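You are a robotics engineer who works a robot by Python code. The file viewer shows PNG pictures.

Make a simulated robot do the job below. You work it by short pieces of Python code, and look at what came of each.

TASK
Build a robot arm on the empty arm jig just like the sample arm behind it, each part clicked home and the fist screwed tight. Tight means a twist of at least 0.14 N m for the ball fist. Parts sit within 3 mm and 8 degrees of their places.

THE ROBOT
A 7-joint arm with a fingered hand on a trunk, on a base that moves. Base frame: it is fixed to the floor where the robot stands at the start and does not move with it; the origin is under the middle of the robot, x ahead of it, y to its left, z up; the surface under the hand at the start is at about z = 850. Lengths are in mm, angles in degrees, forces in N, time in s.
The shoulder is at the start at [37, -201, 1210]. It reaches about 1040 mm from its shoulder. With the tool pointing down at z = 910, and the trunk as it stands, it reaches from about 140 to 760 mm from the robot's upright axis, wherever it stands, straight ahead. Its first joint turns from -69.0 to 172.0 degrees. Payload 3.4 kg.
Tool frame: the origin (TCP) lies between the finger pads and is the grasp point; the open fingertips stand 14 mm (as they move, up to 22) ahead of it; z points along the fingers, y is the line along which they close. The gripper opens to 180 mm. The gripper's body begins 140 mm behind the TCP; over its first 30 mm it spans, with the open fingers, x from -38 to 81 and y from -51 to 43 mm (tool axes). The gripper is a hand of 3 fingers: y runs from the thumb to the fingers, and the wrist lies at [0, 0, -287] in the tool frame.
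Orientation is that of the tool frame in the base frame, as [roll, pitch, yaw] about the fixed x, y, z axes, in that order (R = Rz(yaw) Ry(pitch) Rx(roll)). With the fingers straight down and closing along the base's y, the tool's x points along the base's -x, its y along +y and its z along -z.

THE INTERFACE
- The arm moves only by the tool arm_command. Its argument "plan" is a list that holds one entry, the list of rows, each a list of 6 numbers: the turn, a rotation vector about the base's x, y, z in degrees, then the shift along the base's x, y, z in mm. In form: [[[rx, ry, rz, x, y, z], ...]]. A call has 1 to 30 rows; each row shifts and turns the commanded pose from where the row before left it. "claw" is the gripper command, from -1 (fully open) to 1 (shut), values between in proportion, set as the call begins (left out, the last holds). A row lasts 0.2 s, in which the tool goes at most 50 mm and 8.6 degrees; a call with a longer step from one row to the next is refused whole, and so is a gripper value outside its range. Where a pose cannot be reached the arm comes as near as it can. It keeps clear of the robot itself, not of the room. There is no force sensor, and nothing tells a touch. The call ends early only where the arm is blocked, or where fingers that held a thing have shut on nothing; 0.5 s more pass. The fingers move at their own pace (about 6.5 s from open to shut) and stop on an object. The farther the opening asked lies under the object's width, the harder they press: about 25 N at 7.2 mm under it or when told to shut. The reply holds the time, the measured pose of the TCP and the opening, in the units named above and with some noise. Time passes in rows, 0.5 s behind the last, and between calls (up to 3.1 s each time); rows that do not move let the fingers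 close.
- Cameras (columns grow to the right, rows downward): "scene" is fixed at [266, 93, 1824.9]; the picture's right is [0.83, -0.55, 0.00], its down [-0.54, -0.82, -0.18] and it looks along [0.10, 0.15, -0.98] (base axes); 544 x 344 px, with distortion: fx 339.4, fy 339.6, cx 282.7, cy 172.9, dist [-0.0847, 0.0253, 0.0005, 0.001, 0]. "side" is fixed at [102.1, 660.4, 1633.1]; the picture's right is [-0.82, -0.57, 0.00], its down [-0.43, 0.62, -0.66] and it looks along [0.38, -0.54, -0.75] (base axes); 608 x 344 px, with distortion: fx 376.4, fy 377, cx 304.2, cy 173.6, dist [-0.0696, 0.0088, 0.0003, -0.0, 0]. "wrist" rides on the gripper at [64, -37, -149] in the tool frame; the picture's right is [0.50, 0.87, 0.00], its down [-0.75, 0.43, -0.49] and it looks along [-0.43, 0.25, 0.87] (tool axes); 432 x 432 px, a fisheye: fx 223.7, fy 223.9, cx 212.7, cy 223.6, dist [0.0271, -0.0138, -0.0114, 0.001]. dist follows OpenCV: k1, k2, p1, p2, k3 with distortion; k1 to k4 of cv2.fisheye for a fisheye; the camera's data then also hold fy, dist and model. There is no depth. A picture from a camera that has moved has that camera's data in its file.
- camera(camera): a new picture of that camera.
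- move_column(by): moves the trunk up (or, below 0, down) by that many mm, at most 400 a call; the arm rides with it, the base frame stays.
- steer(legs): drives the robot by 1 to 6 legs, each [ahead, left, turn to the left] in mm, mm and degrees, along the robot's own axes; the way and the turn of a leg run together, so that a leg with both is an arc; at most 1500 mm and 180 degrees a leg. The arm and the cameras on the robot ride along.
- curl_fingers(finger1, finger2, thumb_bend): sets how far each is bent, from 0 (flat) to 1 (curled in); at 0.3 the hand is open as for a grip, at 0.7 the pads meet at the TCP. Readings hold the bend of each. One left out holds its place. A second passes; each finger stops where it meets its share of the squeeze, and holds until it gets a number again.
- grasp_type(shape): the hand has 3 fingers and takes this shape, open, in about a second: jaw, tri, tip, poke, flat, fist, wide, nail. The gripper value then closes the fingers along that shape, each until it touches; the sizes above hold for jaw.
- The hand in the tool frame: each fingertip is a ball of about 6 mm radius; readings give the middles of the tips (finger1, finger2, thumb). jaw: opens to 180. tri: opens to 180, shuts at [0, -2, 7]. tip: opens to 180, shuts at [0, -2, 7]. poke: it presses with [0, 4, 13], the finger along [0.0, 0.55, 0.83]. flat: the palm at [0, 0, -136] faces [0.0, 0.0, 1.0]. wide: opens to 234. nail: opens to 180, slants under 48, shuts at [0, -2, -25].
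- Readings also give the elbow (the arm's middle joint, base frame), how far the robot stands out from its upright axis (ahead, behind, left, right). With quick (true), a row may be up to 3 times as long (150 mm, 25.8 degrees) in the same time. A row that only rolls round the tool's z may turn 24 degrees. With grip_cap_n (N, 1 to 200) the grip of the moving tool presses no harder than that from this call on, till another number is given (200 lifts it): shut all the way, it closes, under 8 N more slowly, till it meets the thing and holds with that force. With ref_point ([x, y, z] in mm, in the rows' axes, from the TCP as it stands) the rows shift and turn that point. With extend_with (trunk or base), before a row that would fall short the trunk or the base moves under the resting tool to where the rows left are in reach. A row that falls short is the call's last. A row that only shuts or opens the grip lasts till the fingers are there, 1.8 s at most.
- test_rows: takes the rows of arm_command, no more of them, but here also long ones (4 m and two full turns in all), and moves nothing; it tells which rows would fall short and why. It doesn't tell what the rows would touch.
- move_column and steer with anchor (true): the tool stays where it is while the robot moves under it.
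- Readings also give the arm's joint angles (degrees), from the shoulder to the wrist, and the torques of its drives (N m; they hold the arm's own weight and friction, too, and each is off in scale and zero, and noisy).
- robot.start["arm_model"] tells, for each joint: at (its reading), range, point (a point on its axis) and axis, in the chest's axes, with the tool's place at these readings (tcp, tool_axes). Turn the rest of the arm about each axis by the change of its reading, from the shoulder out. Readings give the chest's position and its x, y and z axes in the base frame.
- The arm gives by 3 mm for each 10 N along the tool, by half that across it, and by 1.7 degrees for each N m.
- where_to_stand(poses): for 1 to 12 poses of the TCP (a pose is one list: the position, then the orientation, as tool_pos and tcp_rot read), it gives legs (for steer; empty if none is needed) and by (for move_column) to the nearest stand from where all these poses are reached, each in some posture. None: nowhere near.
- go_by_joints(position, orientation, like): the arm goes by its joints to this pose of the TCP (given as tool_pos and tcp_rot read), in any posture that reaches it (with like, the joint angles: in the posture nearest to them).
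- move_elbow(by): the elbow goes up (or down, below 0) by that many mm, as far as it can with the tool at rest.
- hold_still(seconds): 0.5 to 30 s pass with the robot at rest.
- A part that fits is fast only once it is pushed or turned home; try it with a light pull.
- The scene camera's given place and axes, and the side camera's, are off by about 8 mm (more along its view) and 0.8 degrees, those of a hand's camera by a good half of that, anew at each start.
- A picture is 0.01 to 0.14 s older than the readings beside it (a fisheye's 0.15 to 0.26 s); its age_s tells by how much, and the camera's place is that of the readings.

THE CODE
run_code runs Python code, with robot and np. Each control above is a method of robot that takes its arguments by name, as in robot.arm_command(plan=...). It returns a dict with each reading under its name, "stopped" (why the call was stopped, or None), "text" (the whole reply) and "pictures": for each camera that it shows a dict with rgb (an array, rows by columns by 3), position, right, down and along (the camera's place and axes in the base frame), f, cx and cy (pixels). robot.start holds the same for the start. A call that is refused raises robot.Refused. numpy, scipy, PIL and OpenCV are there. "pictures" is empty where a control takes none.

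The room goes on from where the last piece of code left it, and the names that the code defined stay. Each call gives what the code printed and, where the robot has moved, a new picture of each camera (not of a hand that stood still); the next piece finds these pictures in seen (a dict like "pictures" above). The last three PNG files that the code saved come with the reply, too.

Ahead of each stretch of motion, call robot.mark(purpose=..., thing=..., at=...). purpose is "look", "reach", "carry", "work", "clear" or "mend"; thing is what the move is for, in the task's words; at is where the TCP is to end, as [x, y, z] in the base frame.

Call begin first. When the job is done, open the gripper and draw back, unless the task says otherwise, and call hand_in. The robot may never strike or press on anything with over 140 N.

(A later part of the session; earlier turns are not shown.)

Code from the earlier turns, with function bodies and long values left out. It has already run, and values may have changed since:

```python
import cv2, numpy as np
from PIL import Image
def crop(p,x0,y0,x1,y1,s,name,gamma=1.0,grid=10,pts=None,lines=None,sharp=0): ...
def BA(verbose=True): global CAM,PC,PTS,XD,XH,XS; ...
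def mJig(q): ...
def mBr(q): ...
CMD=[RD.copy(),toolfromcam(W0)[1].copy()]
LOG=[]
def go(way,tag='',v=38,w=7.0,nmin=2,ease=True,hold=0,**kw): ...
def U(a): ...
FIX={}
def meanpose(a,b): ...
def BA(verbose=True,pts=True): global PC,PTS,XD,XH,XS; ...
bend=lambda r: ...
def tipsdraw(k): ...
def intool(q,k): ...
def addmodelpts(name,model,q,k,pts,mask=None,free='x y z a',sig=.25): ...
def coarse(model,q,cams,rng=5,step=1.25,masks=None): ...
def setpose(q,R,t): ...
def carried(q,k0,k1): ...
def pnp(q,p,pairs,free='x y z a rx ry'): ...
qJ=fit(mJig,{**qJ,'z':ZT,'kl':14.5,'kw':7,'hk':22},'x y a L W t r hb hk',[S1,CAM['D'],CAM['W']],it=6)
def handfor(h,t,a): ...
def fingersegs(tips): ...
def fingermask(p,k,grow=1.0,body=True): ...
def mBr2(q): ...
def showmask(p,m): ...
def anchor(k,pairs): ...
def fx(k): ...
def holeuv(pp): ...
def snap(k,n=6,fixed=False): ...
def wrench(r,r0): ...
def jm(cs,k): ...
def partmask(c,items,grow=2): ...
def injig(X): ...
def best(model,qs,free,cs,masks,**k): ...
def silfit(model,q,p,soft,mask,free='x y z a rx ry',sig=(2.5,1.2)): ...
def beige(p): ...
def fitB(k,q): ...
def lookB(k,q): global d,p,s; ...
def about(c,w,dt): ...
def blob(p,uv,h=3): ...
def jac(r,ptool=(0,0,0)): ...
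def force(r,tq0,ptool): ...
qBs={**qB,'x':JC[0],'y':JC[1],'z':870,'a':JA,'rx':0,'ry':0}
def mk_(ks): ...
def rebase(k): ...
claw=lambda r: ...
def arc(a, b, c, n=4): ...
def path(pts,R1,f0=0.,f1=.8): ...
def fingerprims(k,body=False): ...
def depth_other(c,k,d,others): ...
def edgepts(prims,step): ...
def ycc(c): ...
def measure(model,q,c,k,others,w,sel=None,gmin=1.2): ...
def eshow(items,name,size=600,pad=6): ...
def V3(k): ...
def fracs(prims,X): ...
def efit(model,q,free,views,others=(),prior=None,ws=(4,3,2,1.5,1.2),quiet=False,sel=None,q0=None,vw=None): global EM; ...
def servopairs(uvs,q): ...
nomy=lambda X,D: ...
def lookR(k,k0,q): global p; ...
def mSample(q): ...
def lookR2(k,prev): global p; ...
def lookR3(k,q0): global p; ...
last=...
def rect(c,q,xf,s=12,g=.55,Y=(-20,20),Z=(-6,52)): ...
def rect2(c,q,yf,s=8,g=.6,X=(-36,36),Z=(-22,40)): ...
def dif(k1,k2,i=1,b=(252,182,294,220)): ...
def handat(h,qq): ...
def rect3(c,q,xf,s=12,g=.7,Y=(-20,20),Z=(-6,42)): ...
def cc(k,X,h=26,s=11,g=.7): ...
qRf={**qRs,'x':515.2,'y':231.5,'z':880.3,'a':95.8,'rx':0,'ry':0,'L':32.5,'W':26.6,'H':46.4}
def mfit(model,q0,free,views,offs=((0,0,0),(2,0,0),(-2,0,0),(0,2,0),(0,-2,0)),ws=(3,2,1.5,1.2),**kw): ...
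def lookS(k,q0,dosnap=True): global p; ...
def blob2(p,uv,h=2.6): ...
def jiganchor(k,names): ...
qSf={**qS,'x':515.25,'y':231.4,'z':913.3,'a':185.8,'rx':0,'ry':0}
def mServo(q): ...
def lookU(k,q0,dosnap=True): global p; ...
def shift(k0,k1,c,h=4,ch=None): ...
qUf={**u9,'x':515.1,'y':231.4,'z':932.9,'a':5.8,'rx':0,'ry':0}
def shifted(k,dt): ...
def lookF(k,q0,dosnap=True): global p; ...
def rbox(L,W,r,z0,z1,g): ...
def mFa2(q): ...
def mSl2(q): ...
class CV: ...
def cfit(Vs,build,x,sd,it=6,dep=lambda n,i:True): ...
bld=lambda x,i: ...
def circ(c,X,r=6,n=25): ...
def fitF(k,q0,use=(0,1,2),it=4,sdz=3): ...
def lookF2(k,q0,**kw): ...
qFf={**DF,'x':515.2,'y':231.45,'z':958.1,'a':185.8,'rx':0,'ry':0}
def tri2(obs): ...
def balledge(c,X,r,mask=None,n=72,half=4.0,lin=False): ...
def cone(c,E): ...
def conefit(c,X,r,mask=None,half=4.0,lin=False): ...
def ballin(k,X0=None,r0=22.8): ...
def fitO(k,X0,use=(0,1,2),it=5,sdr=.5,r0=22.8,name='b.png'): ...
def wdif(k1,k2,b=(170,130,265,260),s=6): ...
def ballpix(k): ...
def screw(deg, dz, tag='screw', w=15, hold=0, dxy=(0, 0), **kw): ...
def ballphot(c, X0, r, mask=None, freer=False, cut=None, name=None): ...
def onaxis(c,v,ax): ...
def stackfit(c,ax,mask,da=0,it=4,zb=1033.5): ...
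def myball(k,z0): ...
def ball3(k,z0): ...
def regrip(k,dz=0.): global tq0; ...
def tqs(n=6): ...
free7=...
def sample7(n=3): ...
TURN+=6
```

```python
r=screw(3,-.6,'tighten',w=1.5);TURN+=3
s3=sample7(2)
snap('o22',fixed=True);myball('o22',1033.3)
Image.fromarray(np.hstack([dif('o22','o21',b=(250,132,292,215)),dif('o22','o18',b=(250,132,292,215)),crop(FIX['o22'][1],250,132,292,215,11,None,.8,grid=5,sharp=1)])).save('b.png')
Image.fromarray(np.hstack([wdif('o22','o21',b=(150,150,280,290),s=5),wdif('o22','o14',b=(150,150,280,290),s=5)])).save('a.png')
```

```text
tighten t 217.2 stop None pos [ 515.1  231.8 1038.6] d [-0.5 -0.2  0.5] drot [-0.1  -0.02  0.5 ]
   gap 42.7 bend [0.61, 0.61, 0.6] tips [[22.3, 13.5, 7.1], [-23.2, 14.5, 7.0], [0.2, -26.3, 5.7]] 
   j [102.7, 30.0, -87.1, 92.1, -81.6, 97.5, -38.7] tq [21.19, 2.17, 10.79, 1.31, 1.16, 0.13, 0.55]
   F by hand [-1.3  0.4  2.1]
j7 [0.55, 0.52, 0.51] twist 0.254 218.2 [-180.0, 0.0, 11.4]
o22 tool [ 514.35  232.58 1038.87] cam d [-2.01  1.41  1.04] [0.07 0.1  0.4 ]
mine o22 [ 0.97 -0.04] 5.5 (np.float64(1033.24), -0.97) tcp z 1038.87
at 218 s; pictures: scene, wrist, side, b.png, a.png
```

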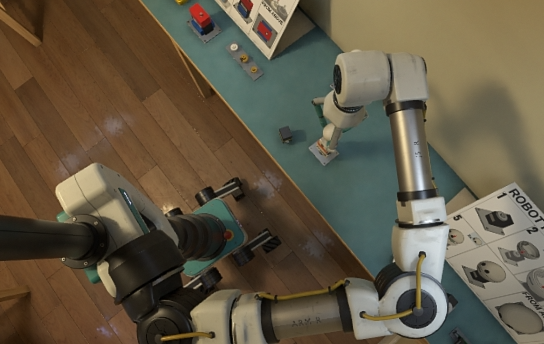

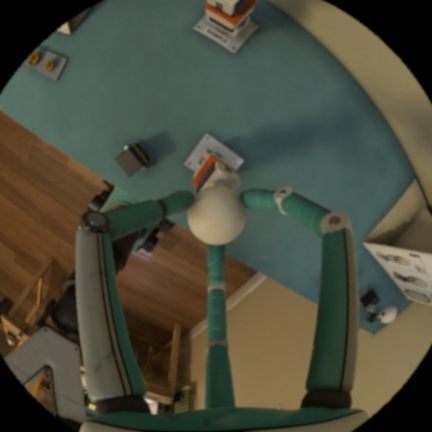

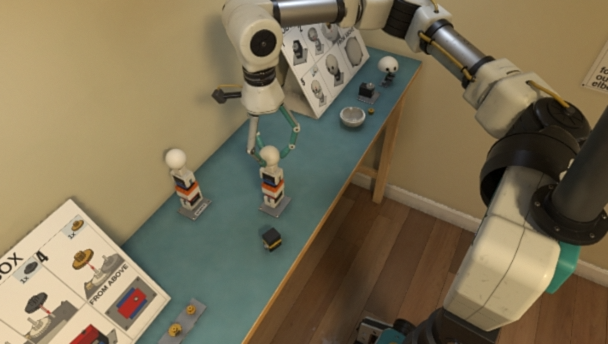

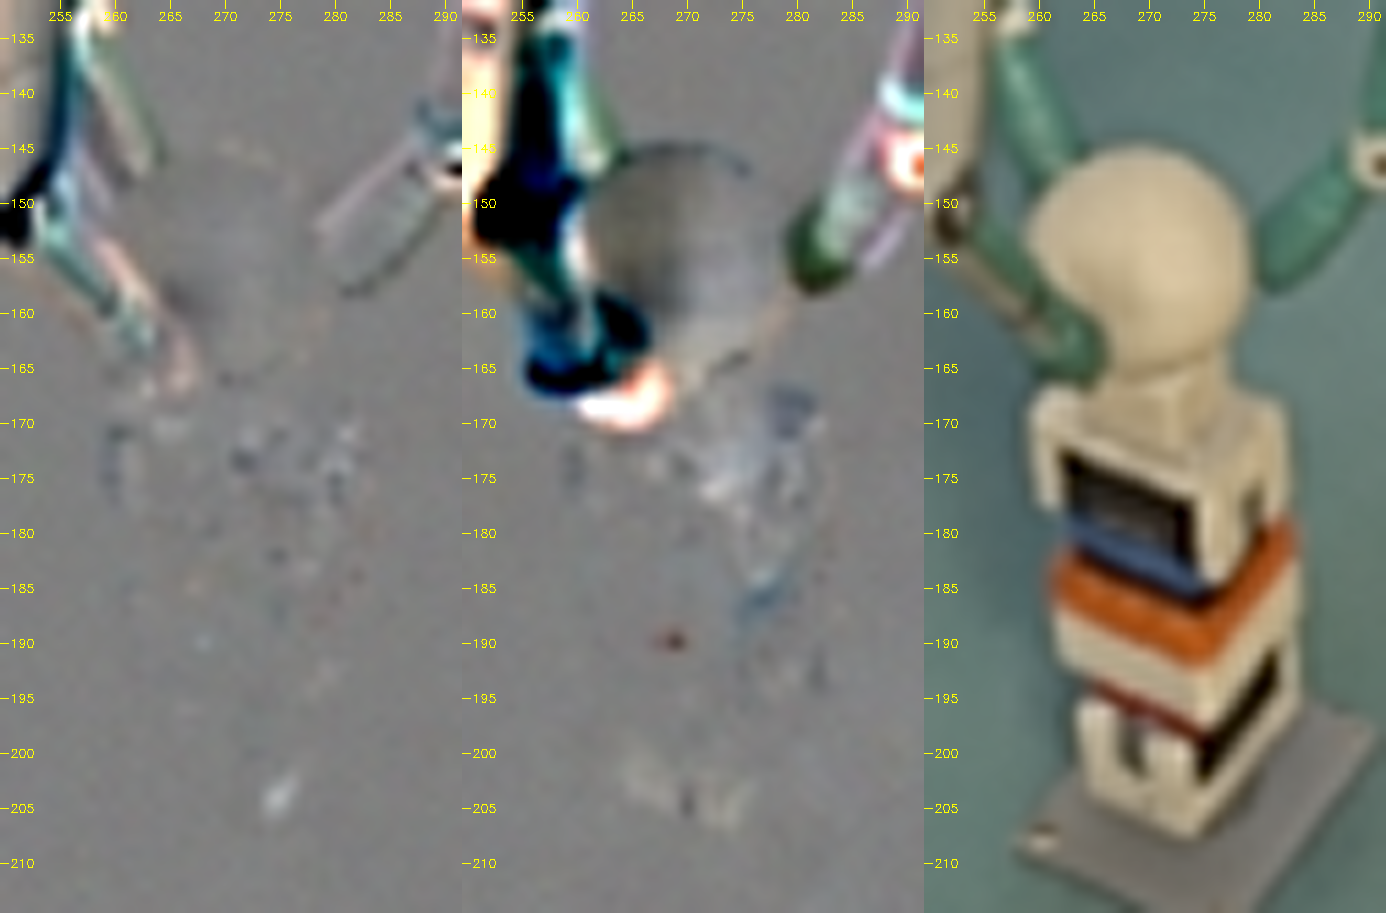

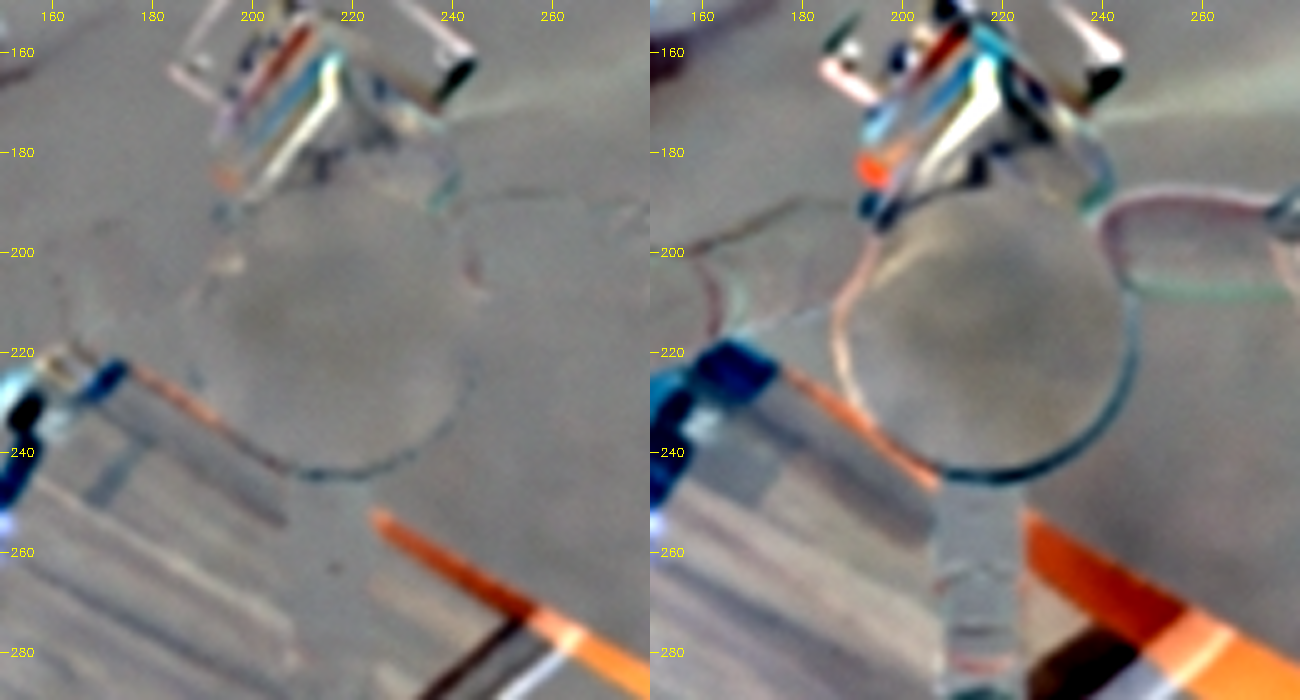

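```python
end=np.array([470.,110.,1150.])
robot.mark(purpose='clear',thing='ball fist',at=end.tolist())
r=go([(CMD[0],CMD[1])],'relO',nmin=1,claw=claw(42));assert r['finger_gap']>52
p0=CMD[1].copy()
pts=[p0+[0,0,45]]+arc(p0+[0,0,45],p0+[0,0,105],end,6)
r=go(path(pts,CMD[0]),'clear',hold=1,claw=claw(60))
snap('z',fixed=True)
s,d=fx('z')
crop(d,155,130,310,260,8,'a.png',.8,grid=20,sharp=1)
crop(s,265,35,385,175,7,'b.png',.8,grid=20,sharp=1)
crop(CAM['z'],0,0,432,432,2,'c.png',.8,grid=40,sharp=1);
```

```text
relO t 220.3 stop None pos [ 515.4  232.2 1038.3] d [-0.2  0.2  0.2] drot [-0.02  0.1  -0.1 ]
   gap 71.5 bend [0.54, 0.54, 0.54] tips [[35.9, 21.1, 6.7], [-36.0, 21.6, 7.4], [1.0, -41.5, 7.1]] 
   j [102.6, 30.0, -87.1, 92.0, -81.6, 97.5, -38.3] tq [20.33, 1.25, 8.99, 0.48, 0.54, 0.05, 0.24]
clear t 222.4 stop None pos [ 470.3  111.3 1149.6] d [ 0.3  1.3 -0.4] drot [ 0.1   0.02 -0.1 ]
   gap 106.9 bend [0.46, 0.46, 0.46] tips [[51.1, 29.2, 7.2], [-52.6, 30.3, 6.9], [0.0, -59.9, 7.1]] 
   j [118.1, 46.1, -88.8, 98.1, -70.1, 106.0, -46.1] tq [17.54, -1.2, 8.62, -1.1, 0.65, 0.17, 0.23]
z tool [ 470.08  111.   1149.7 ] cam d [-0.13  0.7  -0.19] [ 0.01 -0.09 -0.11]
at 222 s; pictures: scene, wrist, side, a.png, b.png, c.png
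```

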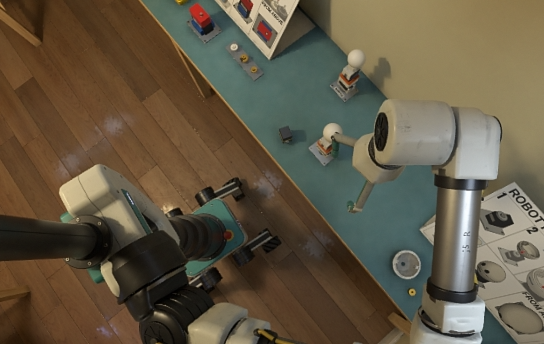

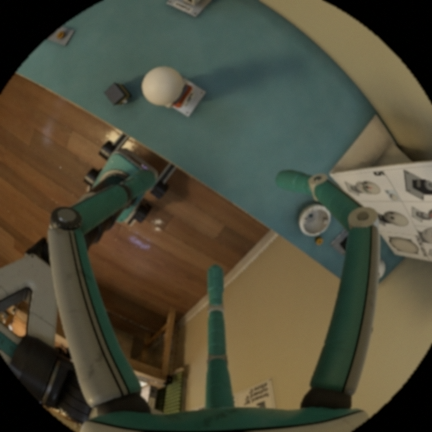

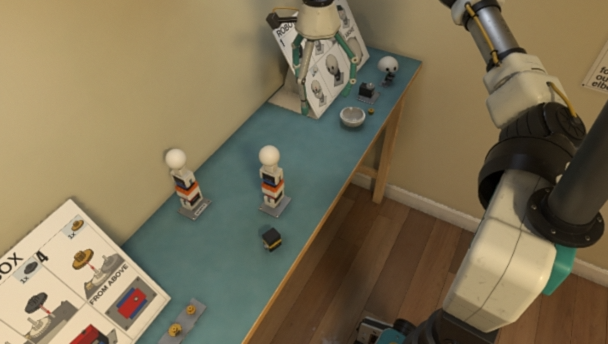

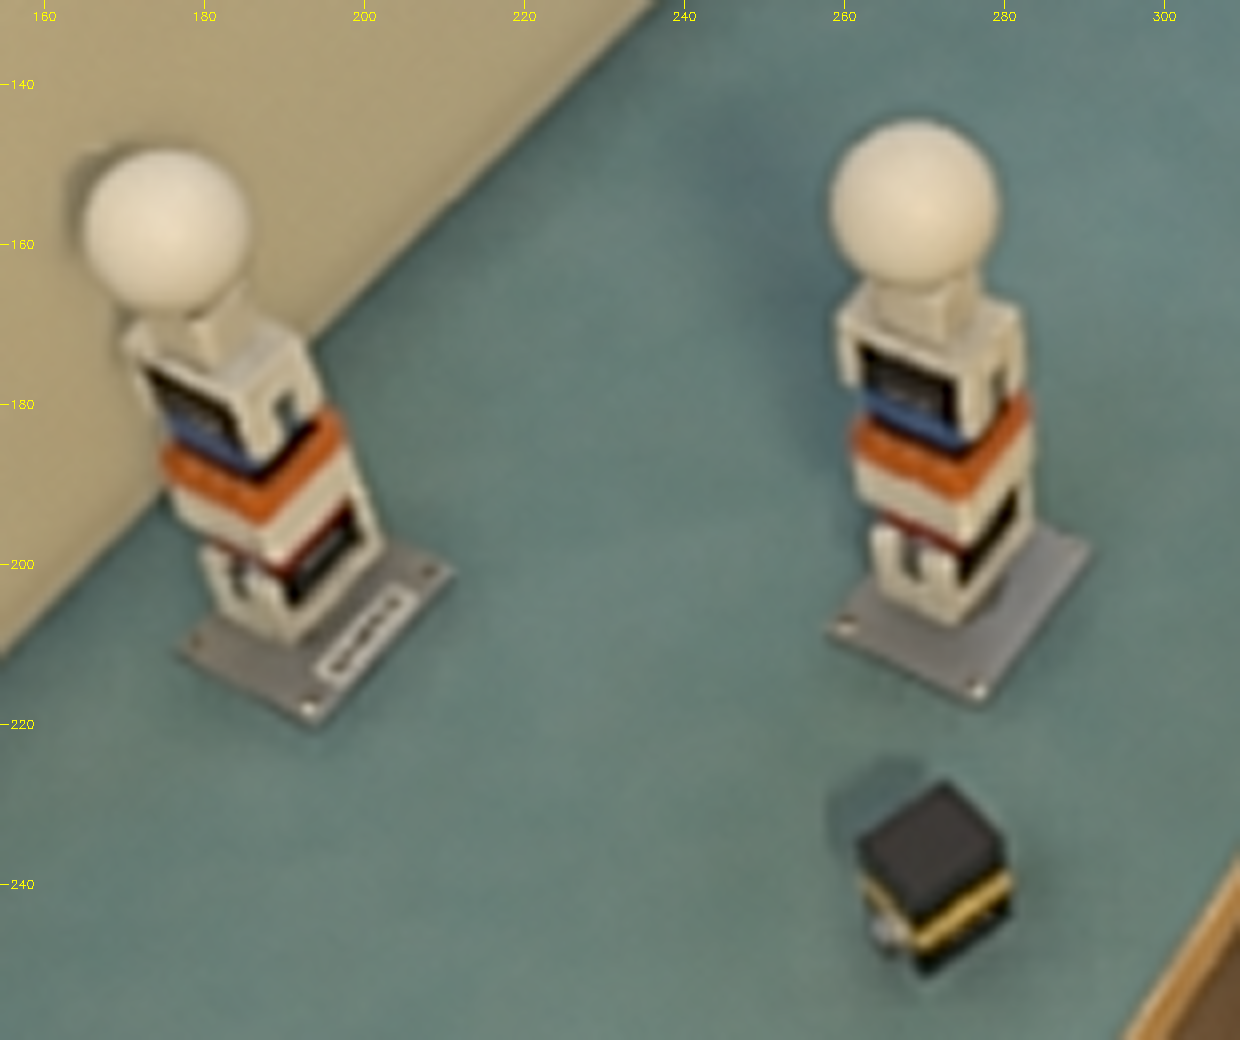

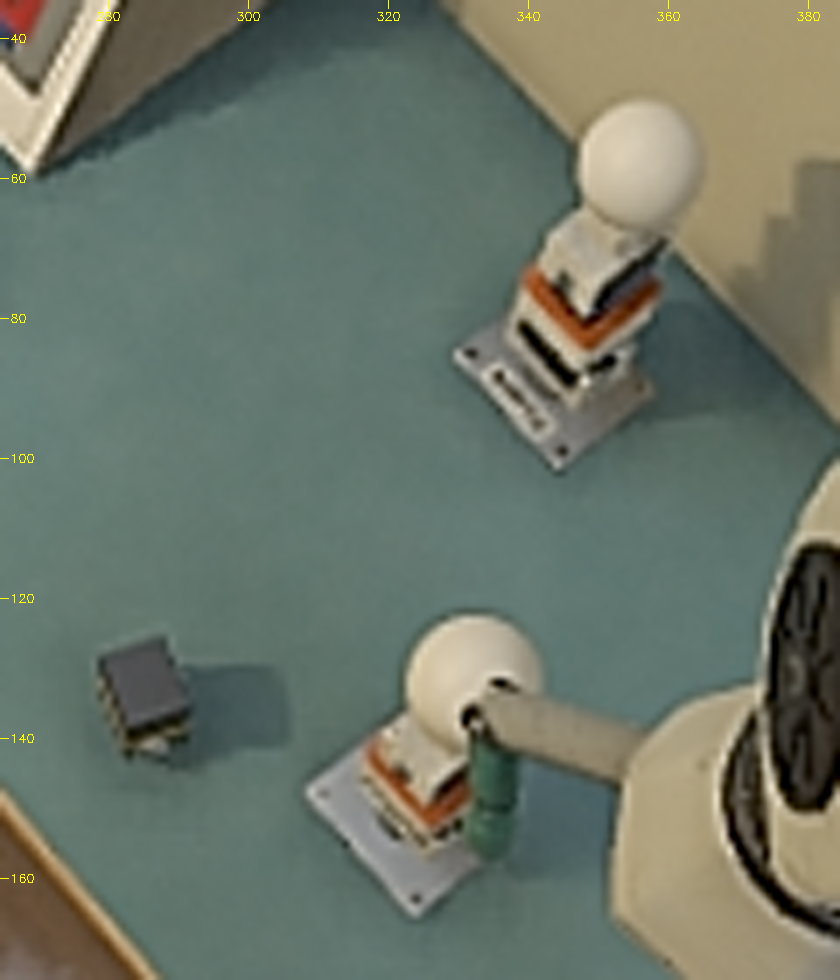

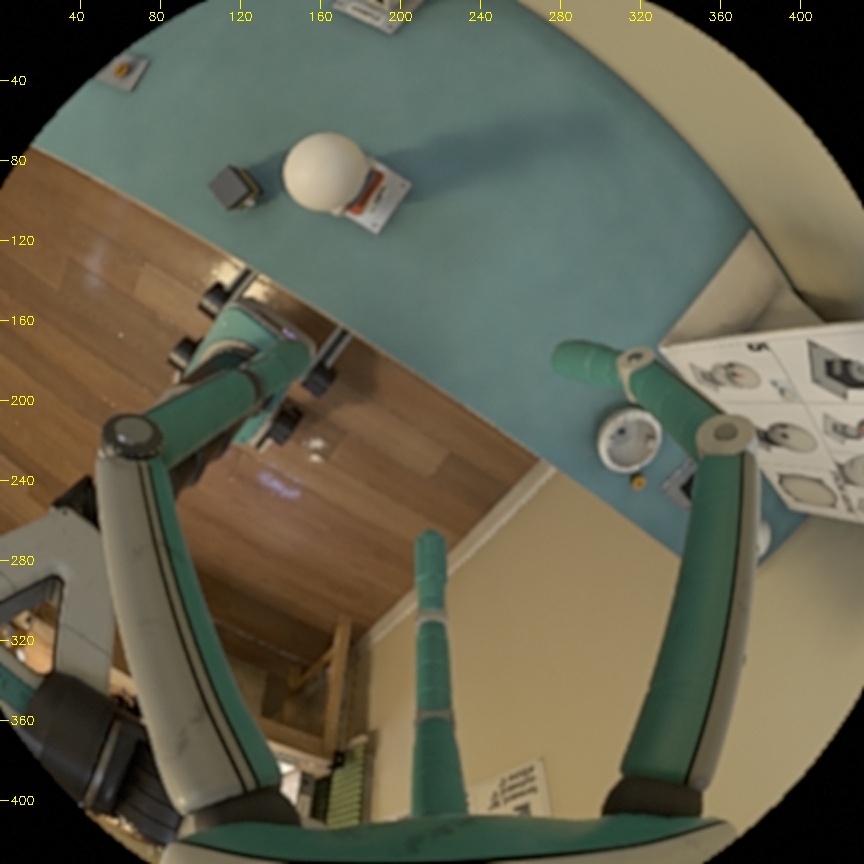

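```python
s,d=fx('z')
for nm,ax in (('sample',[683.43,358.37]),('mine',[515.2,231.45])):
    a_,da=stackfit(d,ax,None)
    v,p,e=ballphot(d,np.r_[a_,1033.2],22.5,None,False,cut=-.6);print(nm,'ball z, off axis',onaxis(d,v,a_),'yaw',round(da,2))
    def b(x,i):
        o=lambda q,n:{**q,'x':q['x']+a_[0]-515.2+x['u'],'y':q['y']+a_[1]-231.45+x['v'],'z':q['z']+(x['z%d'%n] if n else 0),'a':q['a']+x['a%d'%n]}
        return [(mFa2,o(qFf,5)),(mServo,o(qUf,4)),(mSl2,o(qSf,3)),(mServo,o(qRf,2)),(mBr,o(qBs,1)),(mJig,o(qJ,0))]
    m=np.zeros(d['rgb'].shape[:2],np.uint8);cv2.fillPoly(m,[np.round(circ(d,np.r_[a_,1033],25)).astype(np.int32)],1)
    x={'u':0.,'v':0.,**{'z%d'%n:0. for n in range(1,6)},**{'a%d'%n:0. for n in range(6)}}
    cfit([CV(d,b(x,0),m>0)],b,x,{n:(4 if n[0]=='a' else 3) for n in x},it=5)
P0=robot.start['pictures']
def dd(a,c):
    a=a.astype(float);c=c.astype(float);c*=np.median(a)/np.median(c);return np.clip(128+2*(a-c),0,255)
crop(dd(FIX['z'][1]['rgb'],P0['side']['rgb']),0,0,608,344,2,'a.png',1,grid=0)
crop(dd(FIX['z'][0]['rgb'],P0['scene']['rgb']),0,0,544,344,2,'b.png',1,grid=0);
```

```text
u=-0.99(0.09) v=-0.86(0.09) a=0.43(0.27) rms 3.0 last step 0.05
sample ball z, off axis (np.float64(1032.71), 0.04) yaw 0.43
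u=-0.08(0.12) v=-0.04(0.09) z1=1.16(0.25) z2=1.46(0.27) z3=0.17(0.18) z4=-0.03(0.44) z5=-0.06(0.19) a0=0.82(0.65) a1=0.83(0.51) a2=-1.51(0.55) a3=0.86(0.37) a4=0.08(0.54) a5=0.09(0.39) rms 3.3 last step 0.81
u=-0.30(0.09) v=-0.18(0.09) a=0.01(0.29) rms 2.9 last step 0.14
mine ball z, off axis (np.float64(1033.49), 0.2) yaw 0.01
u=-0.06(0.10) v=-0.01(0.10) z1=0.08(0.32) z2=0.41(0.28) z3=0.00(0.17) z4=0.84(0.30) z5=0.16(0.21) a0=0.63(0.72) a1=-1.73(0.51) a2=-1.30(0.60) a3=1.49(0.40) a4=0.32(0.70) a5=-0.30(0.38) rms 2.9 last step 0.45
at 222 s; pictures: a.png, b.png
```

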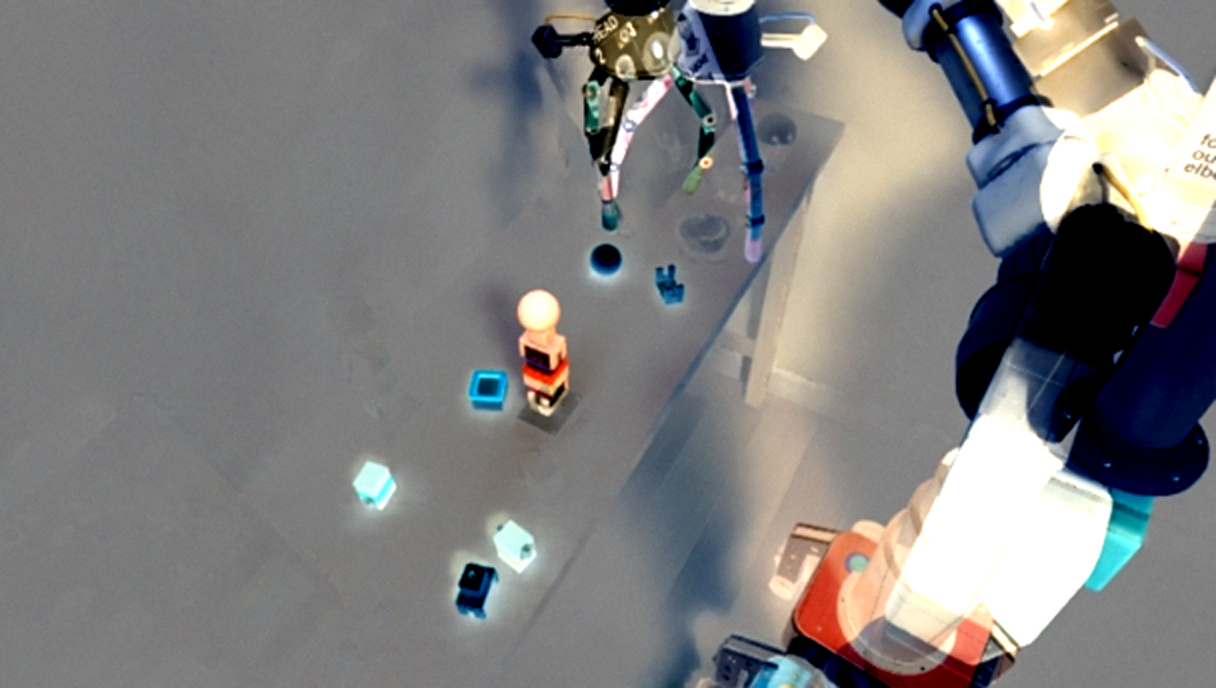

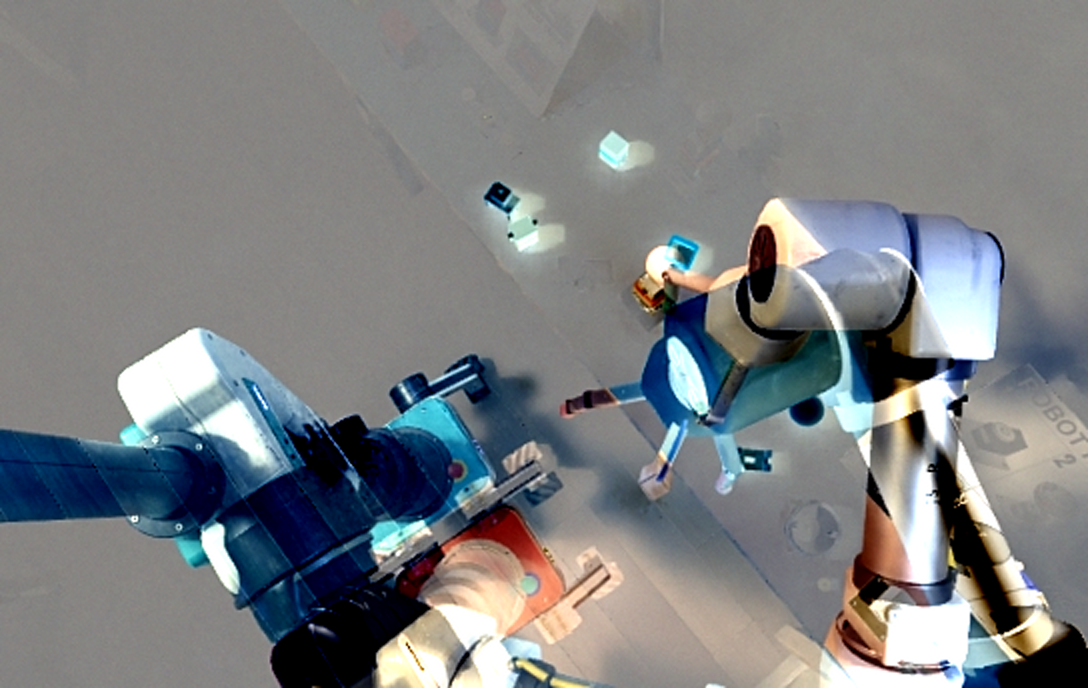

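Request:
hand_in()

```text
Handed in.
```

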